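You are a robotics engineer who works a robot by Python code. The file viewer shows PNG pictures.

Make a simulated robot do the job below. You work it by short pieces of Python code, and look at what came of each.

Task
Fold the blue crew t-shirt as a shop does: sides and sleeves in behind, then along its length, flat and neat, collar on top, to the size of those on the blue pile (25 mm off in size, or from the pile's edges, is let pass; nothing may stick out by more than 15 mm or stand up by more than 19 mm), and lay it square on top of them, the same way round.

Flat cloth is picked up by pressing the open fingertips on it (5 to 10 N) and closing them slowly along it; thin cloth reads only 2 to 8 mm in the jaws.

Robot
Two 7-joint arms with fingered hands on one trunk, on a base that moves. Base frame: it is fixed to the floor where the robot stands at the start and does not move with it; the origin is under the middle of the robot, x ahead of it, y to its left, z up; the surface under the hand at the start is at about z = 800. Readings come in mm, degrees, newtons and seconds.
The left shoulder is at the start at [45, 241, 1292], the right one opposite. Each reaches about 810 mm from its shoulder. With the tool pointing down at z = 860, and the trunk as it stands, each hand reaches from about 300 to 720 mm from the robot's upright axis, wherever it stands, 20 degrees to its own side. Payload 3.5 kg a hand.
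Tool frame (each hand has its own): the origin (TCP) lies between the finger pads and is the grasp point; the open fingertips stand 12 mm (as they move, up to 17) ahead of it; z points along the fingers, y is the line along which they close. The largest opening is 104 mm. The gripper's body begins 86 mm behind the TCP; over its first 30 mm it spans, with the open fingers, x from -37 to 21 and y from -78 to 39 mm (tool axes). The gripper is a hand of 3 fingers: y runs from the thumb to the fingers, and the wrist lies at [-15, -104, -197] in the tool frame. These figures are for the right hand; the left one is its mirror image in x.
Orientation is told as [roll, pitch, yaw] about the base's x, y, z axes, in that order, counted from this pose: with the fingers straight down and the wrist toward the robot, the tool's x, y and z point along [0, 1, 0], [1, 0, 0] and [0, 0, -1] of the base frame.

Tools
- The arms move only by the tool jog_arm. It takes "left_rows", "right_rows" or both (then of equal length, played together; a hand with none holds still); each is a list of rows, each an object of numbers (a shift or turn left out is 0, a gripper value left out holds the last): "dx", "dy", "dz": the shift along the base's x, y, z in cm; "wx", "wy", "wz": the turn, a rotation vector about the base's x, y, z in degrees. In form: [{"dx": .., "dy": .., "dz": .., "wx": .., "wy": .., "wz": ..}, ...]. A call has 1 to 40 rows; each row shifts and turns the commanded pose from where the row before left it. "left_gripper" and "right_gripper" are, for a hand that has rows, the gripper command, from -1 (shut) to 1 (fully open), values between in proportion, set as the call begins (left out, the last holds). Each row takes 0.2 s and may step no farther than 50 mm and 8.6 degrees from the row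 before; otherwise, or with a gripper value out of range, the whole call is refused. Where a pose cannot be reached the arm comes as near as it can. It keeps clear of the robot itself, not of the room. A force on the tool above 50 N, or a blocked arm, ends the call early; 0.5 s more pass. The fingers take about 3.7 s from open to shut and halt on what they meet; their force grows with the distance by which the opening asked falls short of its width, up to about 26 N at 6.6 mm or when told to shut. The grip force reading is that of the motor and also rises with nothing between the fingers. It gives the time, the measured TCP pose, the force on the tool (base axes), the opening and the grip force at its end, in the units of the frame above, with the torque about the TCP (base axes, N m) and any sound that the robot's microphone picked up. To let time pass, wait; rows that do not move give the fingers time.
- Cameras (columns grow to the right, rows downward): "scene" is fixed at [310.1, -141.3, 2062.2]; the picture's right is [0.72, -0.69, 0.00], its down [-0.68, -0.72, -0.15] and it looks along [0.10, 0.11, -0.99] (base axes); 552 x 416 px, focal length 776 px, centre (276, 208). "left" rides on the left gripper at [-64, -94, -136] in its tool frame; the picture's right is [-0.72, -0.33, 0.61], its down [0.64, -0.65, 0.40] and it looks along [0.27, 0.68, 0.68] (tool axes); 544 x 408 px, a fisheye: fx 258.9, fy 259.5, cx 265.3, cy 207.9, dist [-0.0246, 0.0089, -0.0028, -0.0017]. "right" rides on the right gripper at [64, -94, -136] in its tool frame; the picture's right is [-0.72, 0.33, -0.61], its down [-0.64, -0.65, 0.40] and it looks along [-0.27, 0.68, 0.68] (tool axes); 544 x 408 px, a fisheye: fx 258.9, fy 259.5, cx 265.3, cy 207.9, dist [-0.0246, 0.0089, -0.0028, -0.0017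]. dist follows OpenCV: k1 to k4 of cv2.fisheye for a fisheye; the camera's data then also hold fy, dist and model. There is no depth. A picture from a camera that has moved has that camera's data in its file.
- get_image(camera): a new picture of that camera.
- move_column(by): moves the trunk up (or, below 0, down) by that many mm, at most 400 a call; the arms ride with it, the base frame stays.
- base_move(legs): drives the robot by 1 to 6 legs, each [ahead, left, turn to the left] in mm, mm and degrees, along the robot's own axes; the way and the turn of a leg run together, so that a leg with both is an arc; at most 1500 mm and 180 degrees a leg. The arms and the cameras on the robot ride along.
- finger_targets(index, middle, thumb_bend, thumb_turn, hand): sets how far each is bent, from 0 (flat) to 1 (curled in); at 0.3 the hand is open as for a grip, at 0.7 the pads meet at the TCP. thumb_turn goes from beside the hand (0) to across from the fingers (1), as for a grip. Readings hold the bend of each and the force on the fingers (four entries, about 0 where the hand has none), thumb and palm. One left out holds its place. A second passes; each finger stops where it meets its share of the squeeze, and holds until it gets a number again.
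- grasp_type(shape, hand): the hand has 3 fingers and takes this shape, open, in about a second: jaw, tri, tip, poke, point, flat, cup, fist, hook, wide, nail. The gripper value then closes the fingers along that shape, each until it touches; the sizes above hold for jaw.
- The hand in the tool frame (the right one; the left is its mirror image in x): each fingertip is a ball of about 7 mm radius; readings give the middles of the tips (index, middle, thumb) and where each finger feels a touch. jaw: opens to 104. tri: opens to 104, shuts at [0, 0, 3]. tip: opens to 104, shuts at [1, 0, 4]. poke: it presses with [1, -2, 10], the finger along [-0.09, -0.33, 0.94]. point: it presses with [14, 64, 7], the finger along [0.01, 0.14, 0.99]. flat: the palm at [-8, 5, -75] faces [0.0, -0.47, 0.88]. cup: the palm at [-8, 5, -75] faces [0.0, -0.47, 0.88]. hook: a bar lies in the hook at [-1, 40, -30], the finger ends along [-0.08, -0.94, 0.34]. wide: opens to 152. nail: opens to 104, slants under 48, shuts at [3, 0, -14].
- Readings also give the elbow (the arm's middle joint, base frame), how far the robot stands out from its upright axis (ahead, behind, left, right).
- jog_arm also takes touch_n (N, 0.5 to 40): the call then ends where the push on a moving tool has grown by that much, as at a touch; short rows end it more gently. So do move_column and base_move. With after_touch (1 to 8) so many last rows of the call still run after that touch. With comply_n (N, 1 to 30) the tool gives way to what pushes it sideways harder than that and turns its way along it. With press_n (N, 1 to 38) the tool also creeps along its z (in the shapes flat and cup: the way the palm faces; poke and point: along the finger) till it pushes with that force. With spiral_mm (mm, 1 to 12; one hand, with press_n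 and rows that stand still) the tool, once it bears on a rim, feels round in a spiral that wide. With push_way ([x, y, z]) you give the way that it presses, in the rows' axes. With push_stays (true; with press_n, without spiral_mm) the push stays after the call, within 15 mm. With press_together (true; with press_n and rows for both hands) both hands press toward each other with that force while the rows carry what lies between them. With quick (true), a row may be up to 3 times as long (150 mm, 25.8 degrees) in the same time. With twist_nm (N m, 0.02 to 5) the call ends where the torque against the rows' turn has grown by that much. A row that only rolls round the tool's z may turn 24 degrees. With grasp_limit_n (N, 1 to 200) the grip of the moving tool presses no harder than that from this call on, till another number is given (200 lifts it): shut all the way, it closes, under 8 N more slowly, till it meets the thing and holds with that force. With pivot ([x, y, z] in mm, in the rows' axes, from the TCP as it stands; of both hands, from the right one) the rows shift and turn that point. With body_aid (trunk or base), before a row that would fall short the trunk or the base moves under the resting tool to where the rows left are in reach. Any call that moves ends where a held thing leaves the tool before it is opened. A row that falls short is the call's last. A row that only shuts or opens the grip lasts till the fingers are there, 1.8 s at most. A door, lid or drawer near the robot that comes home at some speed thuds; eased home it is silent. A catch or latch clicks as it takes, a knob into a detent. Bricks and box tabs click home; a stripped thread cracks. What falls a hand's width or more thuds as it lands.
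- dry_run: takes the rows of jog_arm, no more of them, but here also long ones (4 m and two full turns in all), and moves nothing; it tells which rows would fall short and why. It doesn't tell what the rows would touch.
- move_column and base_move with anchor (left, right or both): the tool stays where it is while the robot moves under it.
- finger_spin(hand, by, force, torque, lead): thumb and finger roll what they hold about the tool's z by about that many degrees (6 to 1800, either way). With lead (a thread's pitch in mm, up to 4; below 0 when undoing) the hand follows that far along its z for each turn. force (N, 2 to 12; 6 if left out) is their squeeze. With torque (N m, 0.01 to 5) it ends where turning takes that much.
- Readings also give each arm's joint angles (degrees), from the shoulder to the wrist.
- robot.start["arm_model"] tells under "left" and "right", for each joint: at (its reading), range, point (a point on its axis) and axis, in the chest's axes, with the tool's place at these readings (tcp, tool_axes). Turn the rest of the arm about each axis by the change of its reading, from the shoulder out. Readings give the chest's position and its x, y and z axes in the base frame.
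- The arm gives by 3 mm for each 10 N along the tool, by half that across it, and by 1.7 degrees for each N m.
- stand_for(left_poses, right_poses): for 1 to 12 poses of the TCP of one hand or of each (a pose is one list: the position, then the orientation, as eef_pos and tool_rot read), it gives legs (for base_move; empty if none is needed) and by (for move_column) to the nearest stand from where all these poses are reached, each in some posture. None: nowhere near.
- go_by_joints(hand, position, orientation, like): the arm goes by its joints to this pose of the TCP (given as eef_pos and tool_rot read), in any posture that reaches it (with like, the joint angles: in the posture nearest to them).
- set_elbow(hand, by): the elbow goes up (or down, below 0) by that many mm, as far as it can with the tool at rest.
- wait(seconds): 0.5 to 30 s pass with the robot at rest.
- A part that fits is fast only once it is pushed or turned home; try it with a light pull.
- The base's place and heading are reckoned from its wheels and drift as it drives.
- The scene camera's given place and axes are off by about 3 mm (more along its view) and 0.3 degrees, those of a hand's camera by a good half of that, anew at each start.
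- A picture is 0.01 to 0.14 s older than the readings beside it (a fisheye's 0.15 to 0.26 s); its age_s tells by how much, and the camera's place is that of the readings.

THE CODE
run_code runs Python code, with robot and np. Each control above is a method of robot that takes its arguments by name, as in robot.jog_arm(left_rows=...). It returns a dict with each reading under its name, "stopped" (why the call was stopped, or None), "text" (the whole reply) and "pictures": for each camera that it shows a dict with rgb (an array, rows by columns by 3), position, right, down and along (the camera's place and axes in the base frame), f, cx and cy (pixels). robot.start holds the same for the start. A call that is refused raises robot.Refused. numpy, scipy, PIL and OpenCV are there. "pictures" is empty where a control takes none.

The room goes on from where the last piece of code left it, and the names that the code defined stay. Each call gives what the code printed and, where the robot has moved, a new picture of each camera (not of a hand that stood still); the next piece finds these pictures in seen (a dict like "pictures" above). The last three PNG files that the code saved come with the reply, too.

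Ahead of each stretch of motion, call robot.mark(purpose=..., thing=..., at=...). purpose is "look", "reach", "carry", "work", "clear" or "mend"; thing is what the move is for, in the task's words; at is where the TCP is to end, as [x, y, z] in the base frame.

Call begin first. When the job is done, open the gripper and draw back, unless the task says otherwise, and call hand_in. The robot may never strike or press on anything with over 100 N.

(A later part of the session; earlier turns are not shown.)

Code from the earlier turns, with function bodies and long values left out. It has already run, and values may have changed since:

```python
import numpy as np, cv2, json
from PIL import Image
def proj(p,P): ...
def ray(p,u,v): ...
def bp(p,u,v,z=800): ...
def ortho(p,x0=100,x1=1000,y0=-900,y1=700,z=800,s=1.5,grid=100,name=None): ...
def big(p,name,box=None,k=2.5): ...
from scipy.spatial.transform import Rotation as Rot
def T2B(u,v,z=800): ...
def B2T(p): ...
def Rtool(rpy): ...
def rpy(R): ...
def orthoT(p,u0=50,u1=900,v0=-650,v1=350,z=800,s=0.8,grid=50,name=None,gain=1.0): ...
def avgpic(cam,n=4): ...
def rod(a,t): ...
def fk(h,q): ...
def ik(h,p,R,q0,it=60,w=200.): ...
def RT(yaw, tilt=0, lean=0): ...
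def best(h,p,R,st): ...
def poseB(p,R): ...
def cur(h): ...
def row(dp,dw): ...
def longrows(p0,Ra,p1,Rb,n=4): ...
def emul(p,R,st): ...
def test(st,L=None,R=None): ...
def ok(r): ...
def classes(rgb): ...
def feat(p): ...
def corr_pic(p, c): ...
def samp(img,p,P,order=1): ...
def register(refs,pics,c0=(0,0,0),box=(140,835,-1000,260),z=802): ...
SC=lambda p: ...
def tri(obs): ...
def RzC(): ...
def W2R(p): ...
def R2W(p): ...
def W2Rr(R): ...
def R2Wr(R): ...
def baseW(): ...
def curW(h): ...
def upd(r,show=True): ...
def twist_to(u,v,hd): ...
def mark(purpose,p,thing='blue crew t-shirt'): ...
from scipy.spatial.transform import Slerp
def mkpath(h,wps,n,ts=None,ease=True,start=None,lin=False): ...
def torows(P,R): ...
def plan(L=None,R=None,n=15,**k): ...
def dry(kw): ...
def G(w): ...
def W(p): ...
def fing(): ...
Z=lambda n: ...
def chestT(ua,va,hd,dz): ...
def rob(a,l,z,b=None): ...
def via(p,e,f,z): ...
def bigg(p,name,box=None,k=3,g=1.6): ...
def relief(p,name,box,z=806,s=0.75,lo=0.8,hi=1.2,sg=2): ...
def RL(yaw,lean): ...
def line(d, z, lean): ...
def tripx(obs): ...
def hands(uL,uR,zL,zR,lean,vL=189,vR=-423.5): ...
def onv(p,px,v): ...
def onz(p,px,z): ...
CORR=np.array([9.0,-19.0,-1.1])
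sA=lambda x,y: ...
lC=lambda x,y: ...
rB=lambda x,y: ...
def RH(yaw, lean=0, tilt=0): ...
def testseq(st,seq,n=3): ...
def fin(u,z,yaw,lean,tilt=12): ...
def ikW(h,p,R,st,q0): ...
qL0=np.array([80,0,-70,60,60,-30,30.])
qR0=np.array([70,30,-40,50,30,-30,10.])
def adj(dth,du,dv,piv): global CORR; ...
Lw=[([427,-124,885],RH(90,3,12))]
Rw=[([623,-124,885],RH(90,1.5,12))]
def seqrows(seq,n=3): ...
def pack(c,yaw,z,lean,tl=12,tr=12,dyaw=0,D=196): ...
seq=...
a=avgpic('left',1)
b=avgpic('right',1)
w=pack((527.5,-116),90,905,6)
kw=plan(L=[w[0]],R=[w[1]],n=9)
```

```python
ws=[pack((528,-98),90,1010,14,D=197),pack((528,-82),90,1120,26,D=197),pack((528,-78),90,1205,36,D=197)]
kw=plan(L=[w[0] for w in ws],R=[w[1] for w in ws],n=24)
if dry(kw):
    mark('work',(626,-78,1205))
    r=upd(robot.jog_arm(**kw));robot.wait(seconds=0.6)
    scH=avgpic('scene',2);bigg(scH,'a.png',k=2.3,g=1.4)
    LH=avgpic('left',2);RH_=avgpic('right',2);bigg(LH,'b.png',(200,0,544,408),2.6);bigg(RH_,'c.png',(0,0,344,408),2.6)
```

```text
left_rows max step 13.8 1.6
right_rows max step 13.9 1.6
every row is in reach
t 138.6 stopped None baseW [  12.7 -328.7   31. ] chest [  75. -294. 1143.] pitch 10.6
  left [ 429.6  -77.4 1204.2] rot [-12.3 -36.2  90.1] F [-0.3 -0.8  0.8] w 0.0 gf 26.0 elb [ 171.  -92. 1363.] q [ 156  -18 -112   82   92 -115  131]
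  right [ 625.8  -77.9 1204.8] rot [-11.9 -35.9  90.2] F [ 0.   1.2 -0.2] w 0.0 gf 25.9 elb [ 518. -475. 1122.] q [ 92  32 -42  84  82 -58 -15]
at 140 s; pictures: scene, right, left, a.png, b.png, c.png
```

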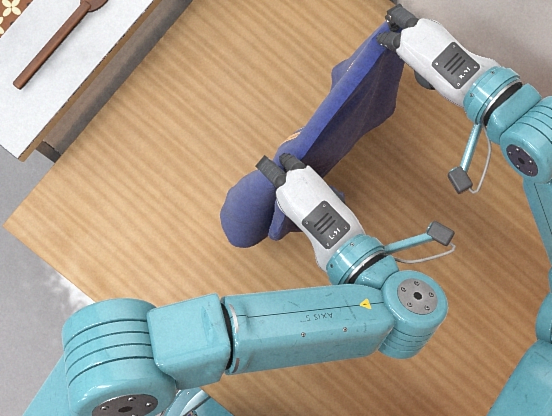

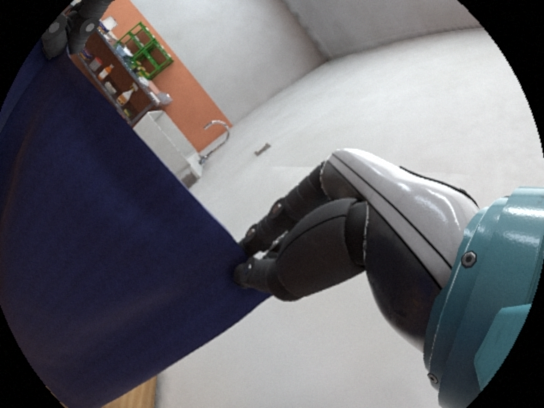

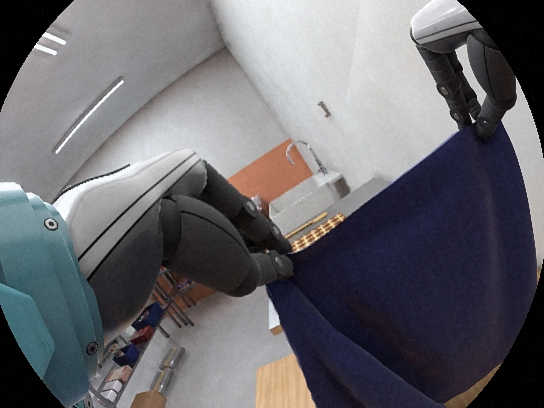

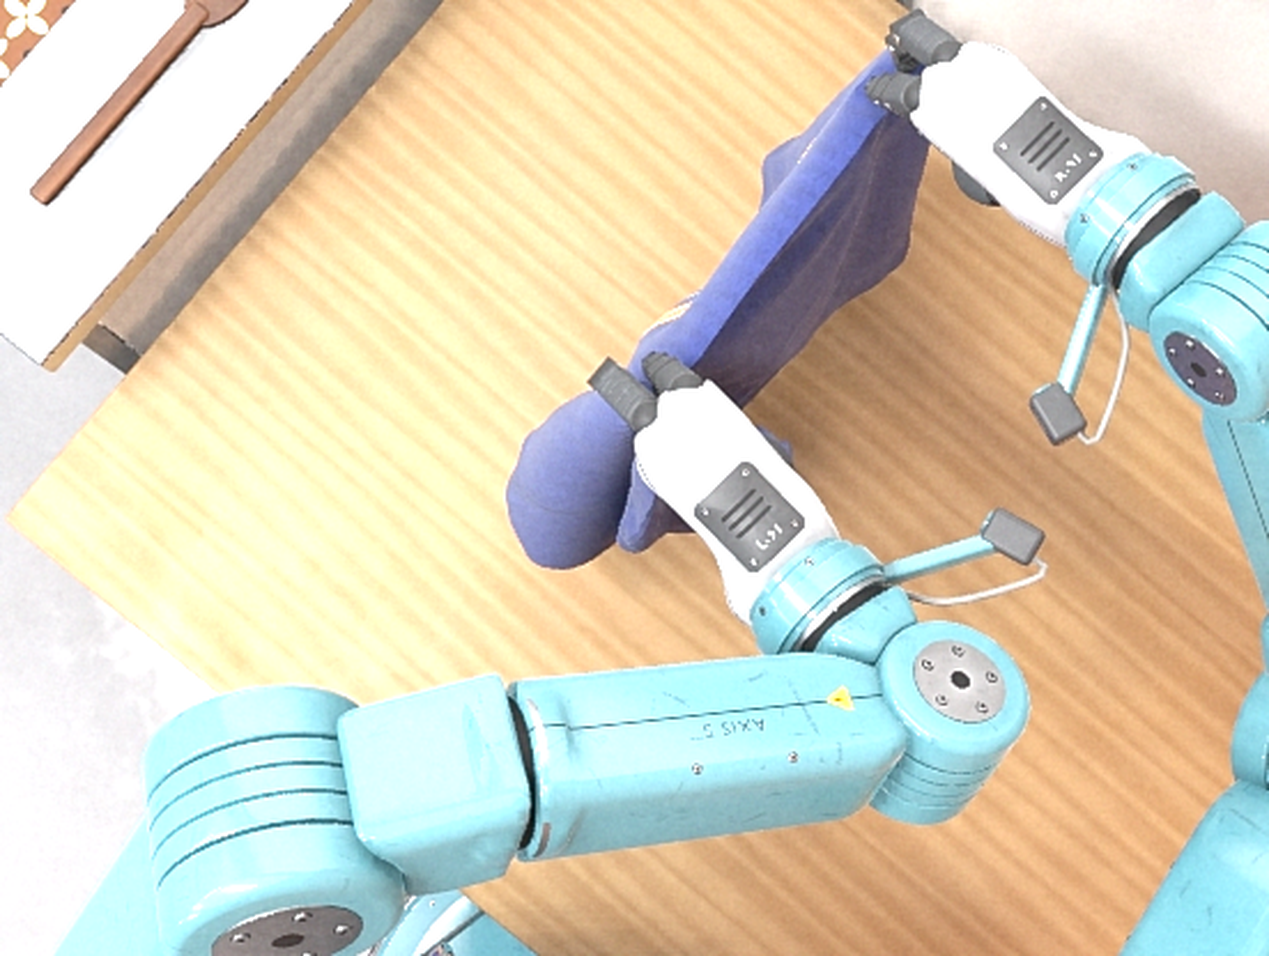

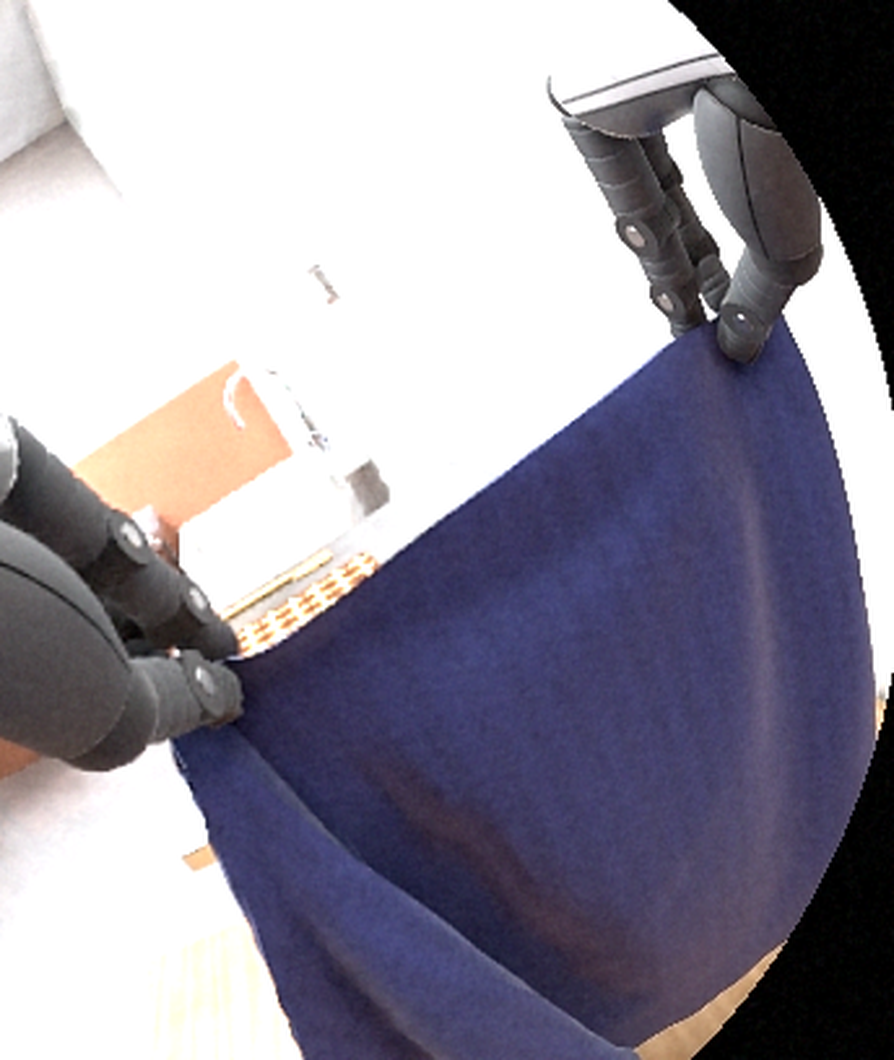

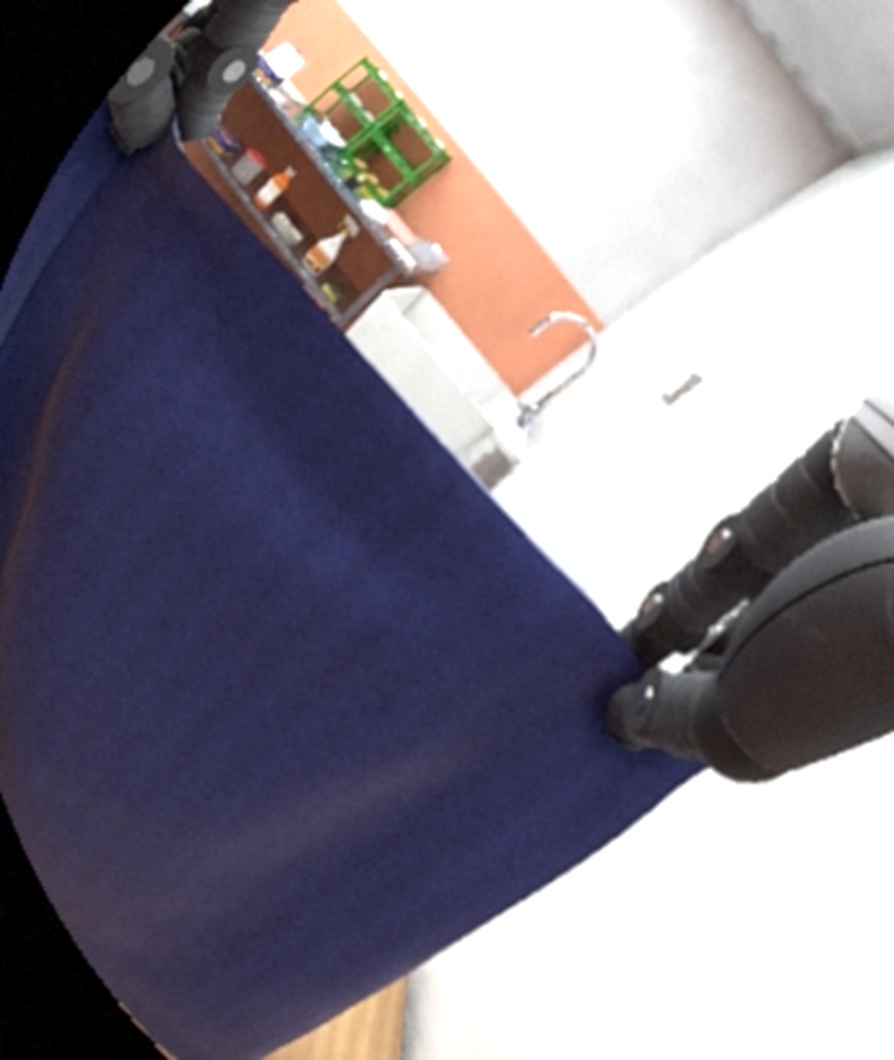

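```python
scH=avgpic('scene',8);LH=avgpic('left',6);RH_=avgpic('right',6)
orthoT(SC(scH),280,780,-300,120,z=870,s=0.45,name='a.png',gain=1.7)
bigg(LH,'b.png',(240,200,544,408),4,g=3.0);bigg(RH_,'c.png',(0,0,300,408),2.6,g=3.0)
```

```text
at 140 s; pictures: a.png, b.png, c.png
```

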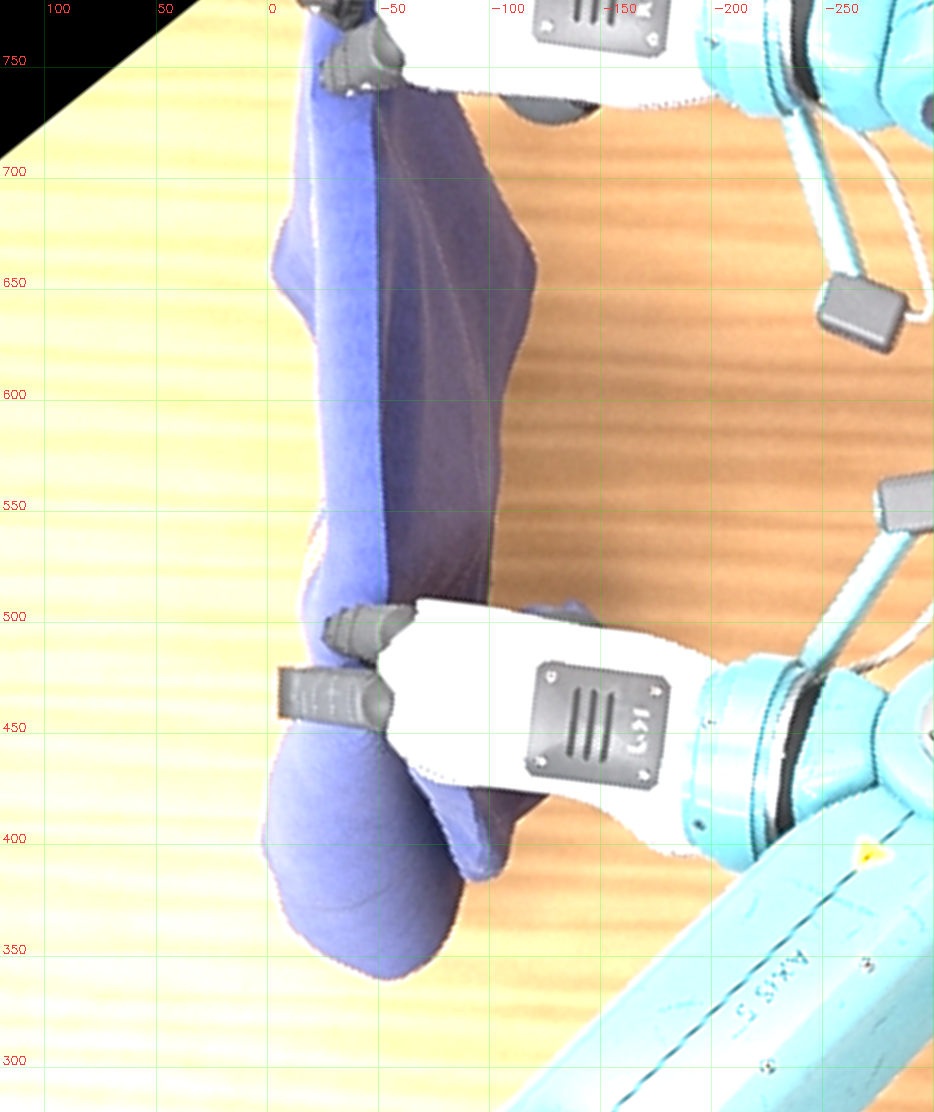

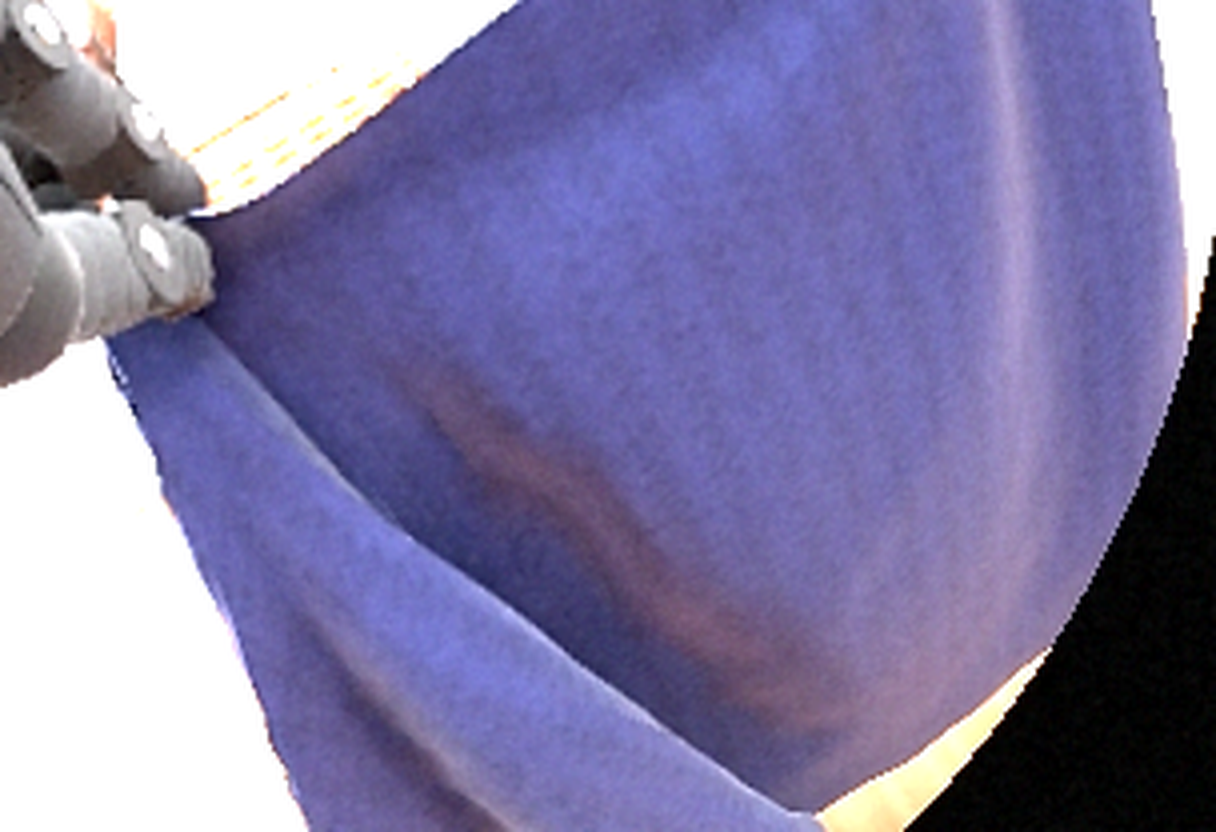

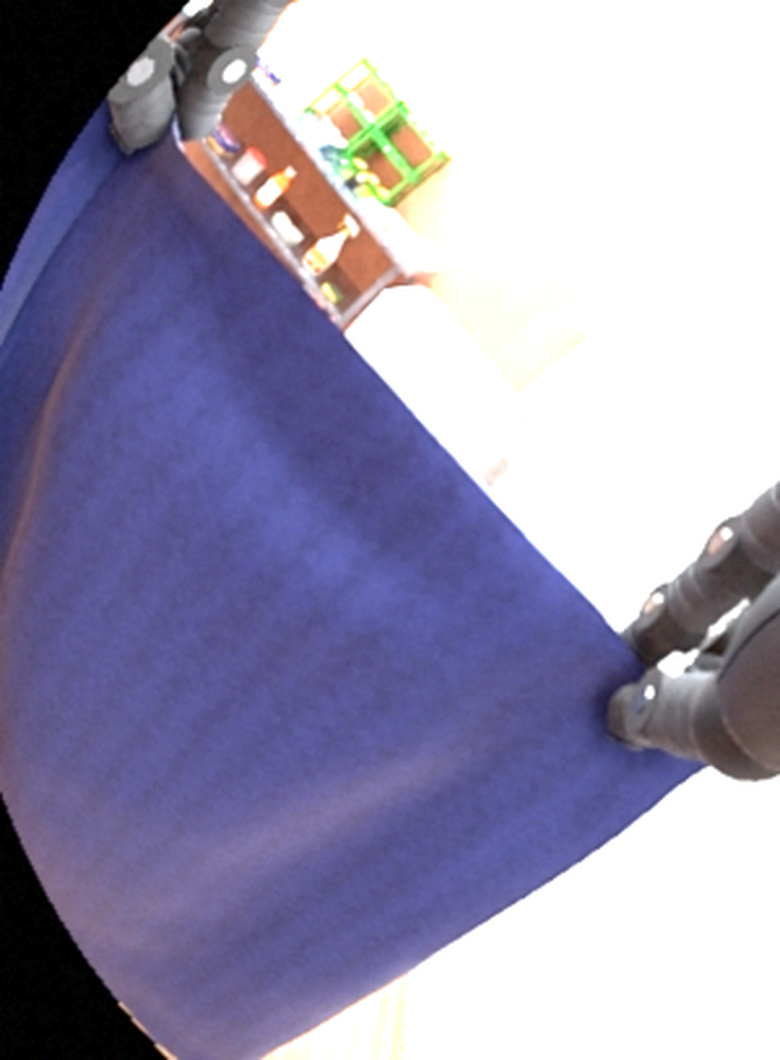

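```python
def bestk(h,p,R,st):
    qs=[qL0,qR0,np.array([110,0,-90,80,70,-70,60.]),np.array([60,20,-30,70,20,-50,10.])]
    return min(round(ikW(h,p,R,st,q)[1]) for q in qs)
for (ua,va) in ((35,-340),(0,-355)):
  for dz in (-200,-280):
    for hd in (-30,-36,-42,-48):
        st=(ua,va,hd,dz);out=[]
        out.append([bestk('left',[300,-800,1200],RH(y,l,t),st) for y,l,t in ((-20,20,20),(-25,35,25),(-35,35,25))])
        out.append([bestk('right',[300,-996,1200],RH(y,l,t),st) for y,l,t in ((-20,20,12),(-25,35,12))])
        out.append([bestk('left',[590,-800,878],RH(y,l,t),st) for y,l,t in ((-10,5,12),(-20,10,20))])
        out.append([bestk('right',[590,-996,878],RH(y,l,t),st) for y,l,t in ((-10,5,12),(-20,15,15),(-25,25,15))])
        print(st,out)
```

```text
(35, -340, -30, -200) [[39, 8, 0], [0, 0], [13, 0], [4, 0, 0]]
(35, -340, -36, -200) [[8, 0, 0], [0, 0], [0, 0], [26, 0, 0]]
(35, -340, -42, -200) [[0, 0, 0], [0, 0], [0, 0], [48, 20, 1]]
(35, -340, -48, -200) [[0, 0, 0], [0, 0], [0, 0], [70, 46, 26]]
(35, -340, -30, -280) [[35, 9, 0], [0, 0], [1, 0], [0, 0, 0]]
(35, -340, -36, -280) [[17, 0, 0], [0, 0], [0, 0], [5, 0, 0]]
(35, -340, -42, -280) [[0, 0, 0], [0, 0], [0, 0], [28, 0, 0]]
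(35, -340, -48, -280) [[0, 0, 0], [0, 0], [0, 0], [50, 22, 0]]
(0, -355, -30, -200) [[9, 0, 0], [0, 0], [10, 0], [25, 0, 0]]
(0, -355, -36, -200) [[0, 0, 0], [0, 0], [0, 0], [43, 15, 0]]
(0, -355, -42, -200) [[0, 0, 0], [0, 0], [0, 0], [66, 41, 22]]
(0, -355, -48, -200) [[0, 0, 0], [0, 0], [0, 0], [87, 64, 51]]
(0, -355, -30, -280) [[18, 0, 0], [0, 0], [0, 0], [1, 0, 0]]
(0, -355, -36, -280) [[0, 0, 0], [0, 0], [0, 0], [23, 0, 0]]
(0, -355, -42, -280) [[0, 0, 0], [0, 0], [0, 0], [45, 15, 0]]
(0, -355, -48, -280) [[0, 0, 0], [0, 0], [0, 0], [69, 43, 21]]
at 140 s; pictures: none, as the robot has not moved
```

```python
b0=baseW();tw=twist_to(-30,-120,0);print(tw)
mark('mend',(540,-200,1340))
r=upd(robot.base_move(legs=[tw]))
b1=baseW();adj((b0[2]+tw[2]*0.99)-b1[2],0,0,b1[:2]);print(baseW())
Lw=[([540,-130,1280],RH(35,42,12)),([540,-190,1345],RH(5,48,15))]
Rw=[([610,-300,1215],RH(35,38,8)),([555,-335,1215],RH(5,40,0))]
for a,b in zip(Lw,Rw): print(np.linalg.norm(np.array(a[0])-b[0]))
kw=plan(L=Lw,R=Rw,n=14,ts=[0,0.5,1]);dry(kw)
PL,_=mkpath('left',Lw,14,ts=[0,0.5,1]);PR,_=mkpath('right',Rw,14,ts=[0,0.5,1]);print(np.linalg.norm(PL-PR,axis=1).round())
```

```text
[14.8021058219002, 215.10999188105615, -31.0]
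t 142.0 stopped None baseW [ -28.8 -105.1   -2.2] chest [  39. -112. 1143.] pitch 10.6
  left [ 455.3 -124.8 1204.1] rot [-12.3 -36.2  57. ] F [ 0.5 -0.6  1.1] w 0.0 gf 26.1 elb [ 231.    5. 1363.] q [ 156  -18 -112   82   92 -115  131]
  right [ 619.6 -232.7 1204.7] rot [-11.9 -35.9  57.1] F [0.4 0.7 0.2] w 0.0 gf 25.5 elb [ 312. -505. 1122.] q [ 92  32 -42  84  82 -58 -15]
[ -28.78446172 -105.11426288    0.31      ]
195.0
195.3202498462461
left_rows max step 23.3 5.4
right_rows max step 19.0 4.2
every row is in reach
[197. 194. 189. 186. 185. 187. 191. 195. 199. 201. 201. 200. 198. 196.
 195.]
at 143 s; pictures: scene, right, left
```

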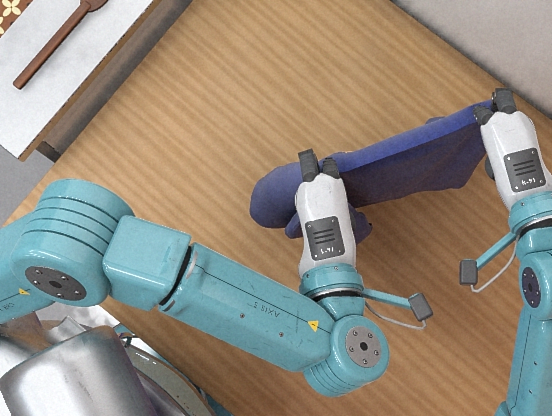

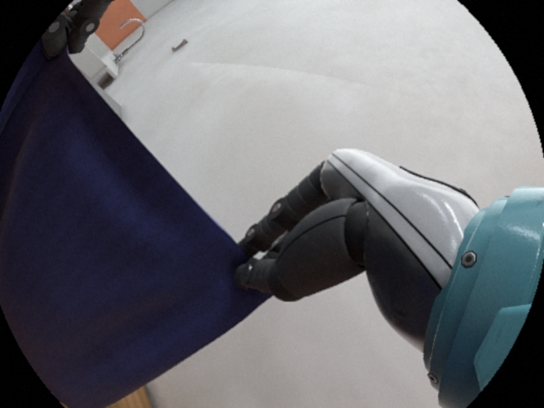

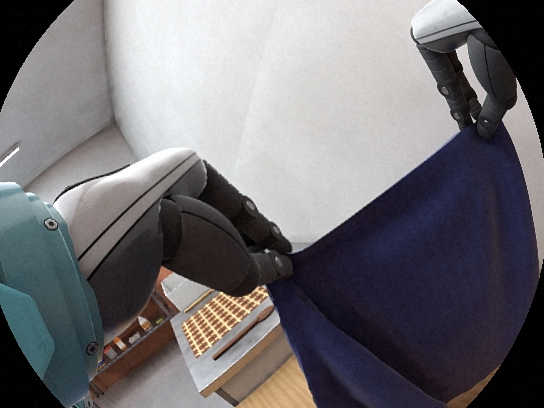

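```python
Lw=[([525,-150,1280],RH(33,42,12)),([540,-190,1345],RH(5,48,15))]
Rw=[([610,-295,1213],RH(33,38,8)),([555,-328,1215],RH(5,40,0))]
PL,_=mkpath('left',Lw,14,ts=[0,0.5,1]);PR,_=mkpath('right',Rw,14,ts=[0,0.5,1]);print(np.linalg.norm(PL-PR,axis=1).round())
kw=plan(L=Lw,R=Rw,n=14,ts=[0,0.5,1])
if dry(kw):
    r=upd(robot.jog_arm(**kw))
    a=avgpic('scene',1)
    r=upd(robot.jog_arm(right_rows=Z(3),right_gripper=G(45)))
    kw=plan(R=[([530,-400,1200],RH(10,35,0)),([470,-490,1080],RH(30,15,0))],n=10)
    if dry(kw):
        r=upd(robot.jog_arm(**kw));robot.wait(seconds=1)
        scI=avgpic('scene',3);RI=avgpic('right',3);LI=avgpic('left',3)
        big(a,'a.png',k=1.5);bigg(scI,'b.png',k=2.3,g=1.4);bigg(RI,'c.png',(0,0,400,408),2.6,g=1.8)
```

```text
[197. 194. 189. 184. 181. 180. 180. 181. 182. 183. 185. 186. 188. 190.
 190.]
left_rows max step 20.8 5.0
right_rows max step 17.9 4.0
every row is in reach
t 147.7 stopped None baseW [ -28.8 -104.6    0.3] chest [  40. -109. 1143.] pitch 10.6
  left [ 540.1 -189.4 1345.3] rot [-15.  -48.    5.2] F [ 1.7  1.1 -1.8] w 0.0 gf 26.1 elb [ 282.  129. 1342.] q [142   4 -88  87  47 -79  92]
  right [ 554.5 -327.7 1215.4] rot [ -0.1 -39.9   5.2] F [0.2 1.  0.1] w 0.0 gf 26.4 elb [ 276. -563. 1121.] q [ 90  49 -41 122  40 -84  49]
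t 150.3 stopped None baseW [ -28.8 -104.6    0.3] chest [  40. -108. 1143.] pitch 10.6
  left [ 540.  -189.2 1345.2] rot [-15.  -47.9   5.2] F [ 1.4  1.  -1.5] w 0.0 gf 26.1 elb [ 282.  129. 1342.] q [142   4 -88  87  47 -79  93]
  right [ 554.6 -327.4 1215.4] rot [ -0.2 -39.8   5.3] F [0.3 0.6 0.3] w 45.6 gf 0.1 elb [ 276. -563. 1121.] q [ 90  49 -41 122  40 -84  48]
right_rows max step 32.4 5.1
every row is in reach
t 153.5 stopped None baseW [ -28.8 -104.6    0.3] chest [  40. -108. 1142.] pitch 10.6
  left [ 539.9 -189.2 1345.3] rot [-15.  -47.9   5.3] F [ 1.8  0.9 -1.3] w 0.0 gf 25.5 elb [ 282.  129. 1341.] q [142   4 -88  87  47 -79  92]
  right [ 469.9 -490.5 1080. ] rot [ -0.1 -15.3  29.8] F [-0.4  0.6  0.3] w 45.6 gf 0.0 elb [  91. -650. 1149.] q [ 63  90 -32 110 105 -57  -9]
at 155 s; pictures: scene, right, left, a.png, b.png, c.png
```

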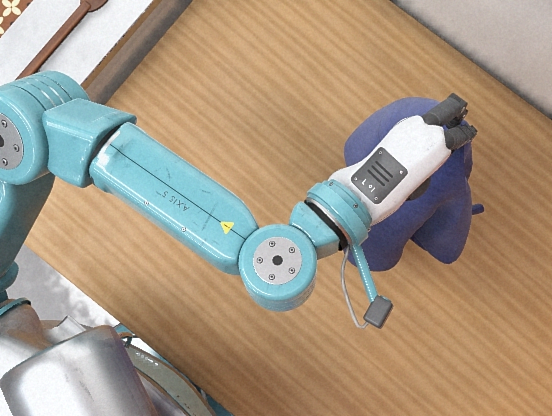

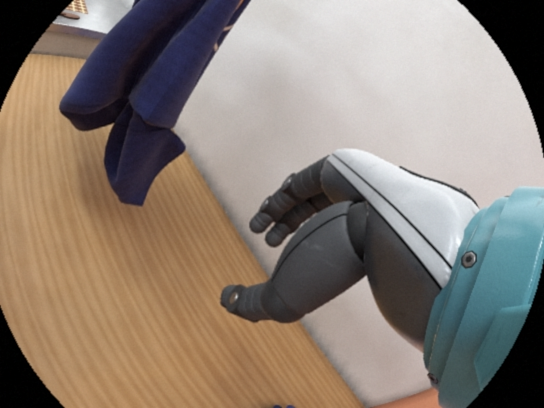

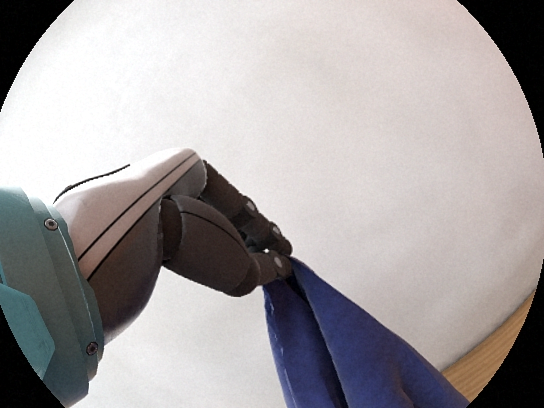

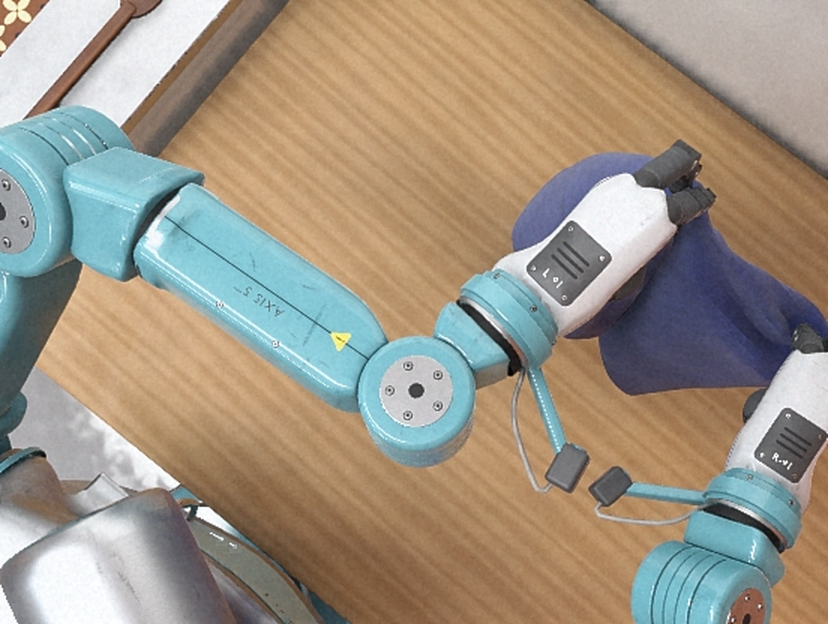

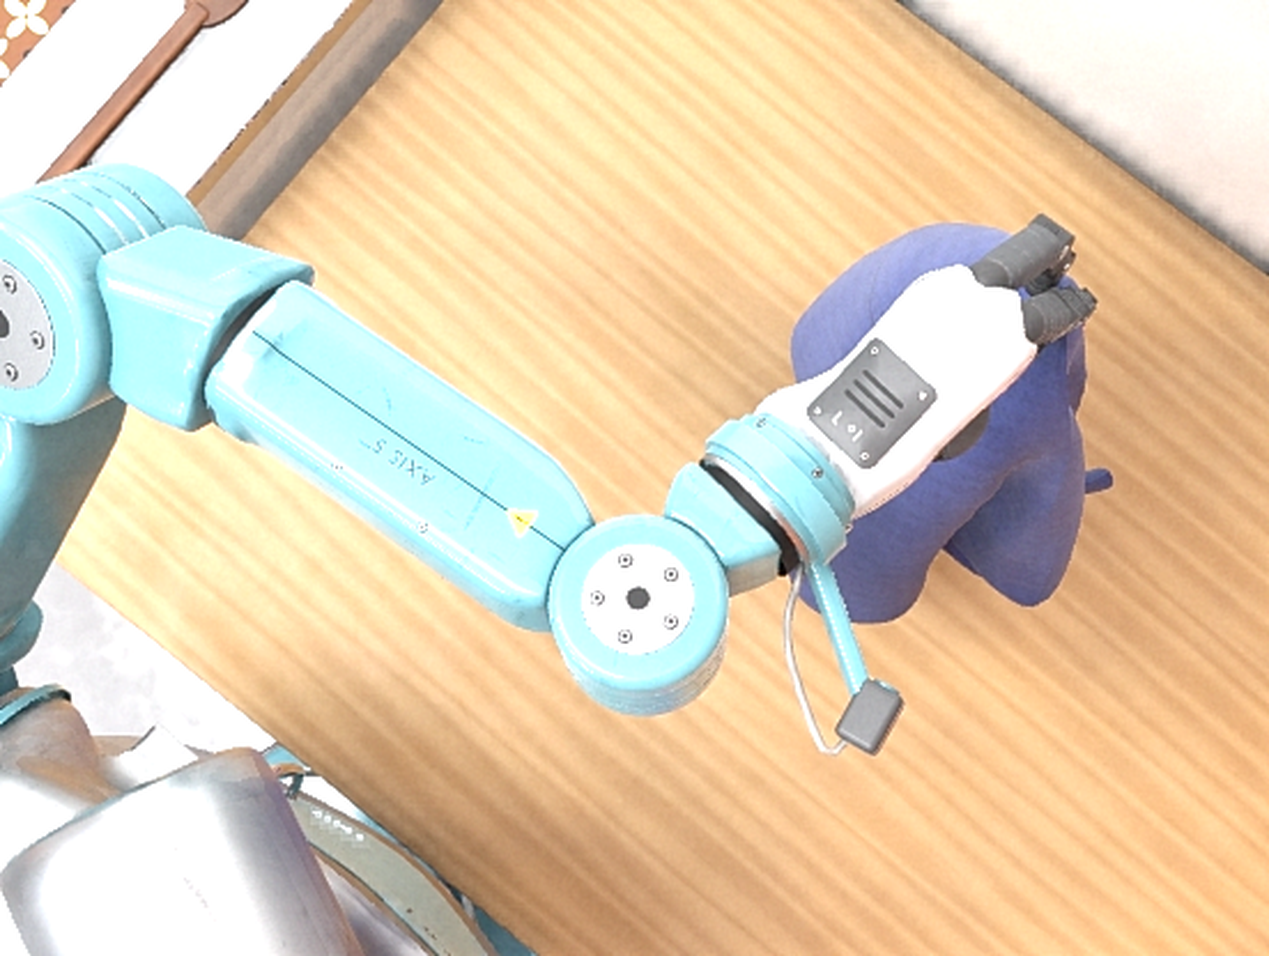

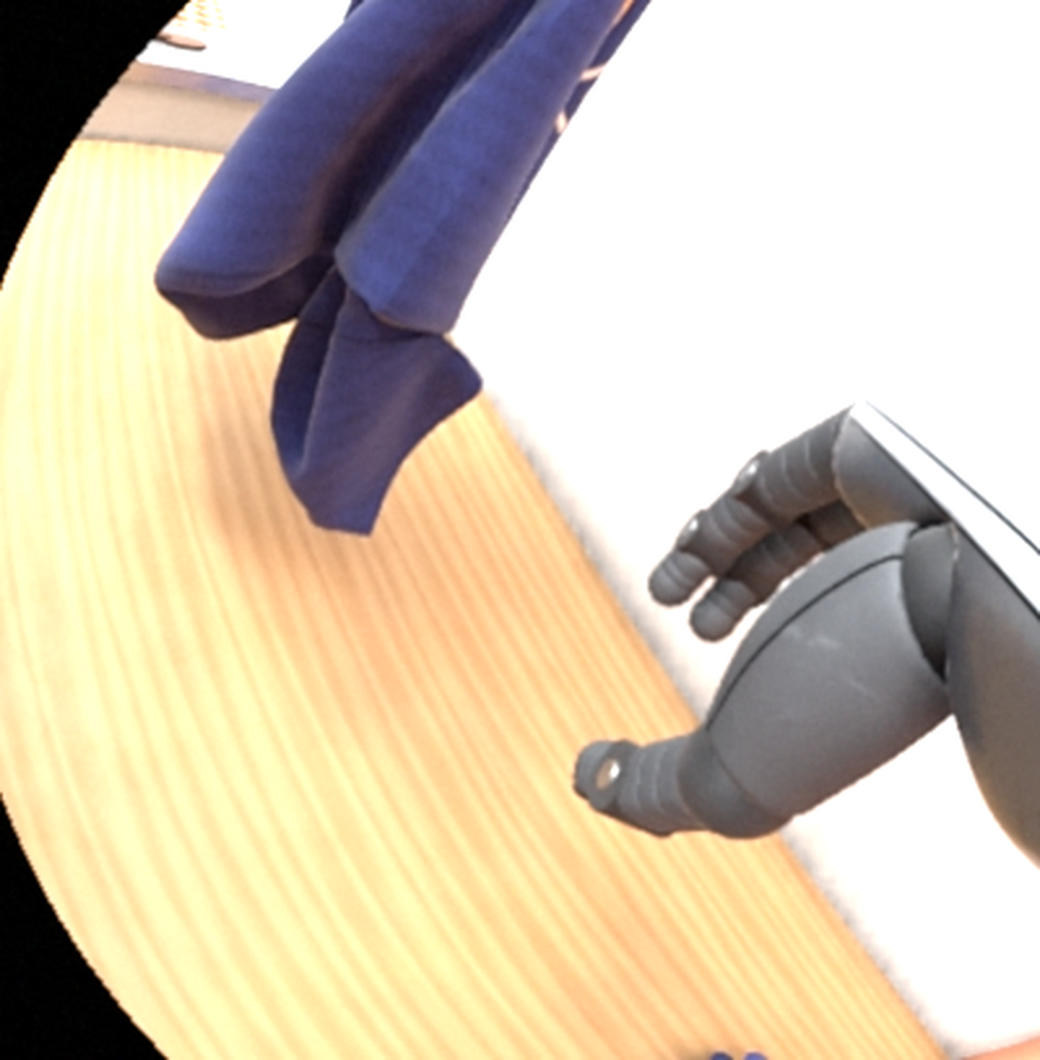

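```python
RI=avgpic('right',10);scI=avgpic('scene',6)
bigg(RI,'a.png',(45,0,265,220),5,g=3.0);bigg(scI,'b.png',(330,80,510,290),5,g=1.7);bigg(LI,'c.png',(240,230,500,408),4,g=2.2)
print('tip?',tripx([(SC(scI),(1112/2.3,478/2.3)),(W(RI),(482/2.6,383/2.6))]))
print('cone2',tripx([(SC(scI),(1035/2.3,605/2.3)),(W(RI),(365/2.6,305/2.6))]))
print('cone1',tripx([(SC(scI),(880/2.3,622/2.3)),(W(RI),(160/2.6,283/2.6))]))
```

```text
tip? (array([ 588.4, -305. ,  992.9]), [array([-3.7,  0.7]), array([3.2, 1.1])])
cone2 (array([ 486.1, -308.8, 1039.8]), [array([-4.8,  1.9]), array([5.8, 1.4])])
cone1 (array([ 421.5, -248.8,  998.4]), [array([-7.4,  6.2]), array([10.3,  0.5])])
at 155 s; pictures: a.png, b.png, c.png
```

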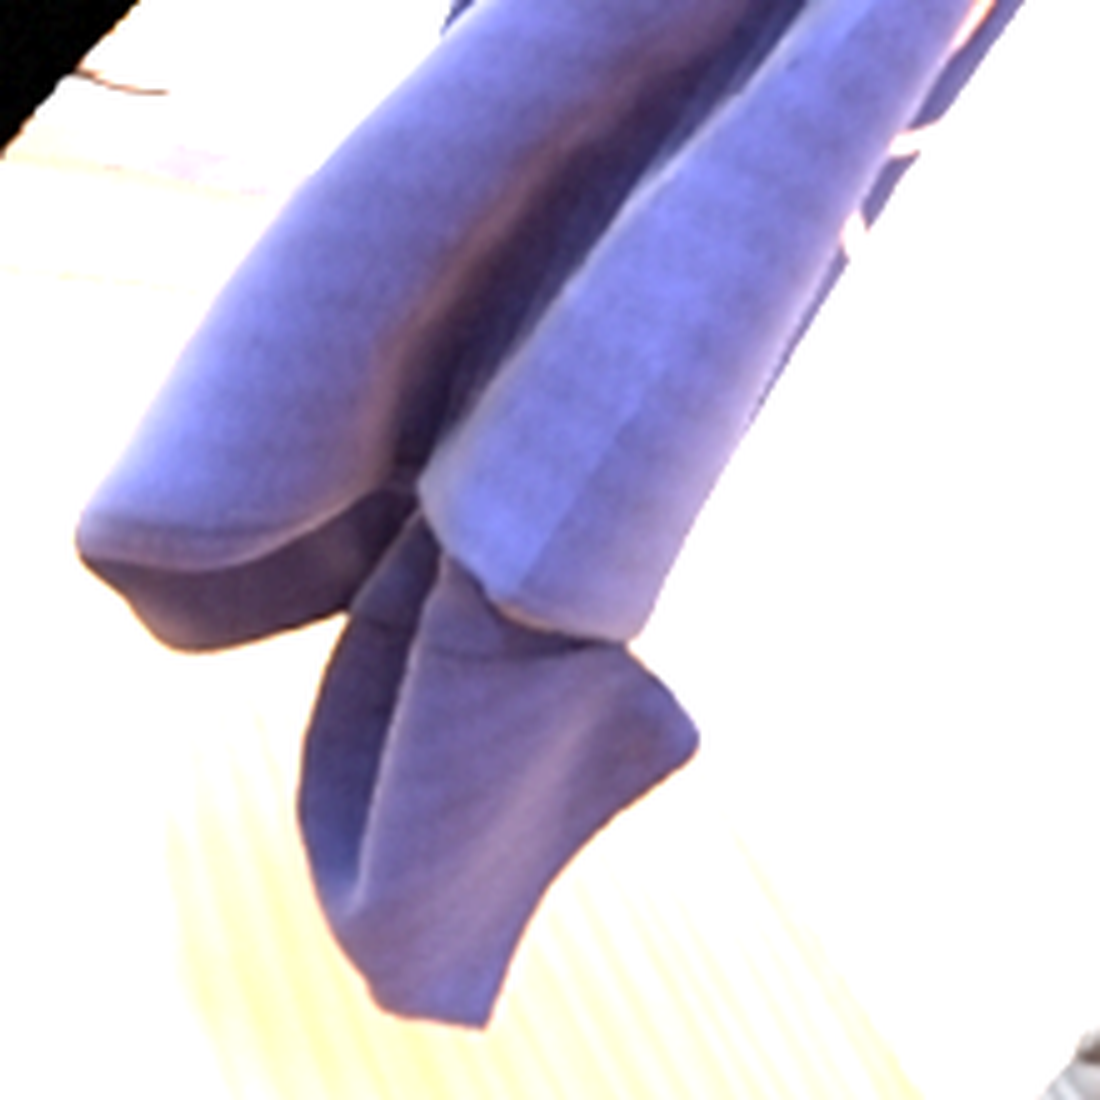

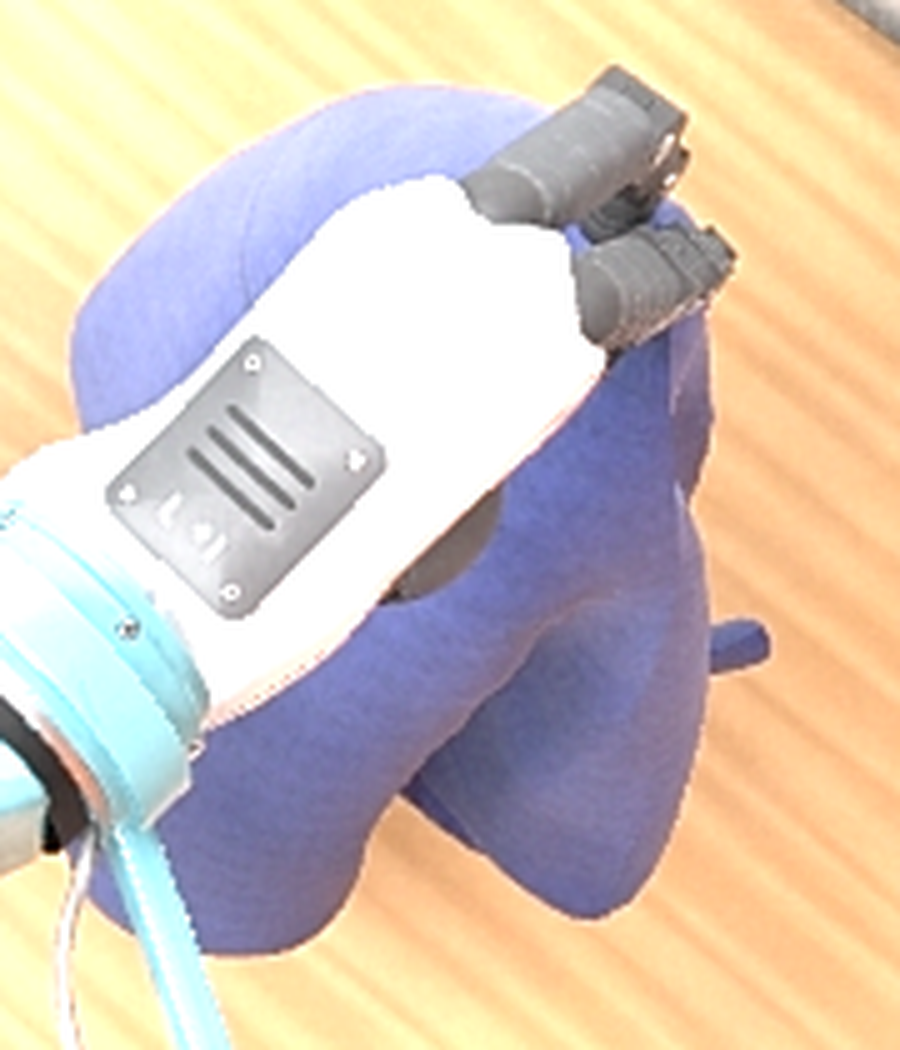

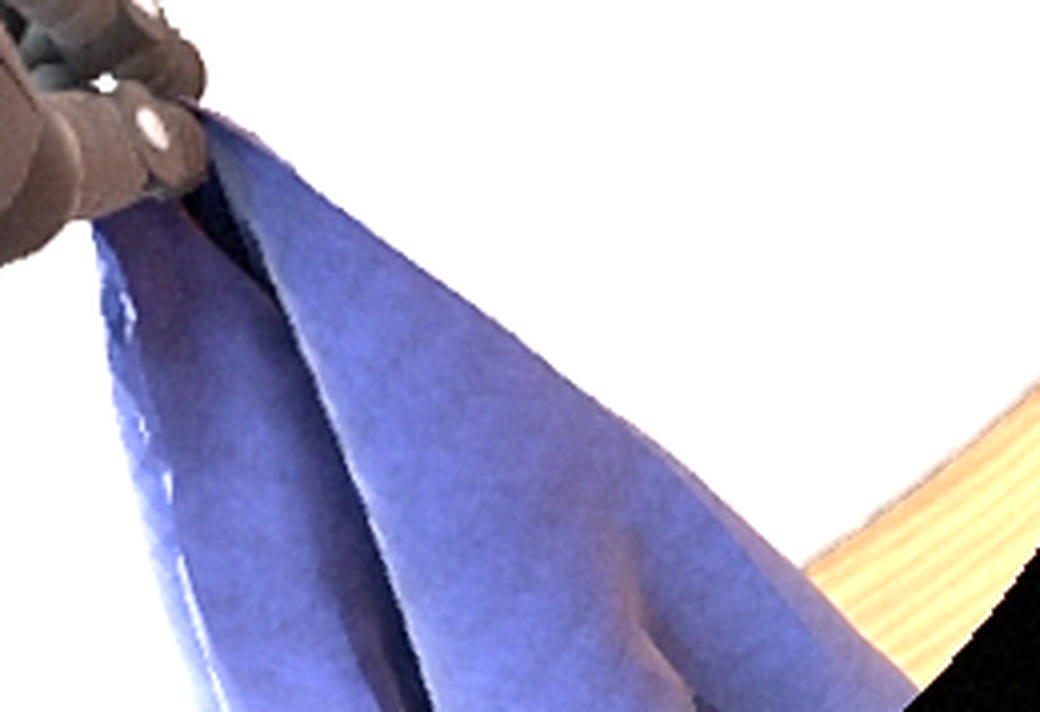

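```python
Lw=[([522,-160,1295],RH(5,45,12)),([450,-50,1170],RH(0,35,8)),([370,90,1020],RH(0,20,0))]
kw=plan(L=Lw,n=24)
if dry(kw):
    mark('mend',(370,90,1020))
    r=upd(robot.jog_arm(**kw))
    scJ=avgpic('scene',4);RJ=avgpic('right',3)
    orthoT(SC(scJ),150,850,-500,300,z=804,s=0.75,name='a.png',gain=1.6);orthoT(W(RJ),150,900,-600,350,z=802,s=0.85,name='b.png',gain=1.5)
```

```text
left_rows max step 21.0 1.6
left hand would fall short: row 16, 17, 18, 19, 20, 21, 22, 23, 24 (row 16: joint 4 at its end (1 is at the shoulder); short by 12.0 mm and 1.0 degrees; the last pose is in reach with the trunk moved by -200.0 mm; with body_aid the robot looks for a place from which the rows are in reach)
at 155 s; pictures: scene
```

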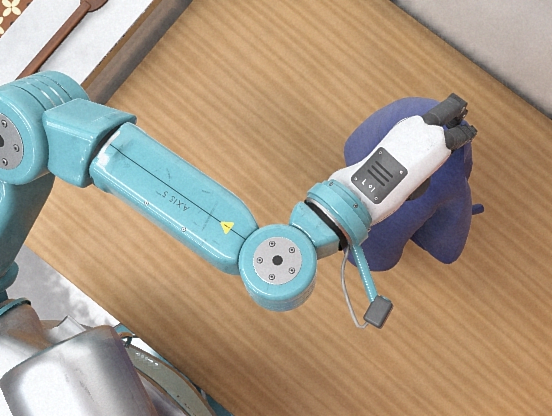

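```python
Lw=[([532,-158,1295],RH(5,43,12)),([490,-35,1165],RH(0,28,8)),([440,120,1020],RH(0,8,0))]
kw=plan(L=Lw,n=24)
if dry(kw):
    mark('mend',(440,120,1020))
    r=upd(robot.jog_arm(**kw))
    scJ=avgpic('scene',4);RJ=avgpic('right',3)
    orthoT(SC(scJ),150,850,-500,300,z=804,s=0.75,name='a.png',gain=1.6);orthoT(W(RJ),150,900,-600,350,z=802,s=0.85,name='b.png',gain=1.5)
```

```text
left_rows max step 21.0 2.1
every row is in reach
t 160.4 stopped None baseW [ -28.8 -104.6    0.3] chest [  39. -109. 1143.] pitch 10.6
  left [ 439.6  120.  1019.7] rot [-0.2 -8.2 -0.3] F [-0.1 -0.3 -0.5] w 0.0 gf 26.2 elb [ 198.  394. 1197.] q [ 124   64 -101  139   60  -77   78]
  right [ 469.9 -490.3 1080.3] rot [ -0.1 -15.2  29.7] F [-0.3  0.2  0.6] w 45.6 gf 0.0 elb [  91. -650. 1150.] q [ 63  90 -32 110 105 -57  -9]
at 162 s; pictures: scene, left, a.png, b.png
```

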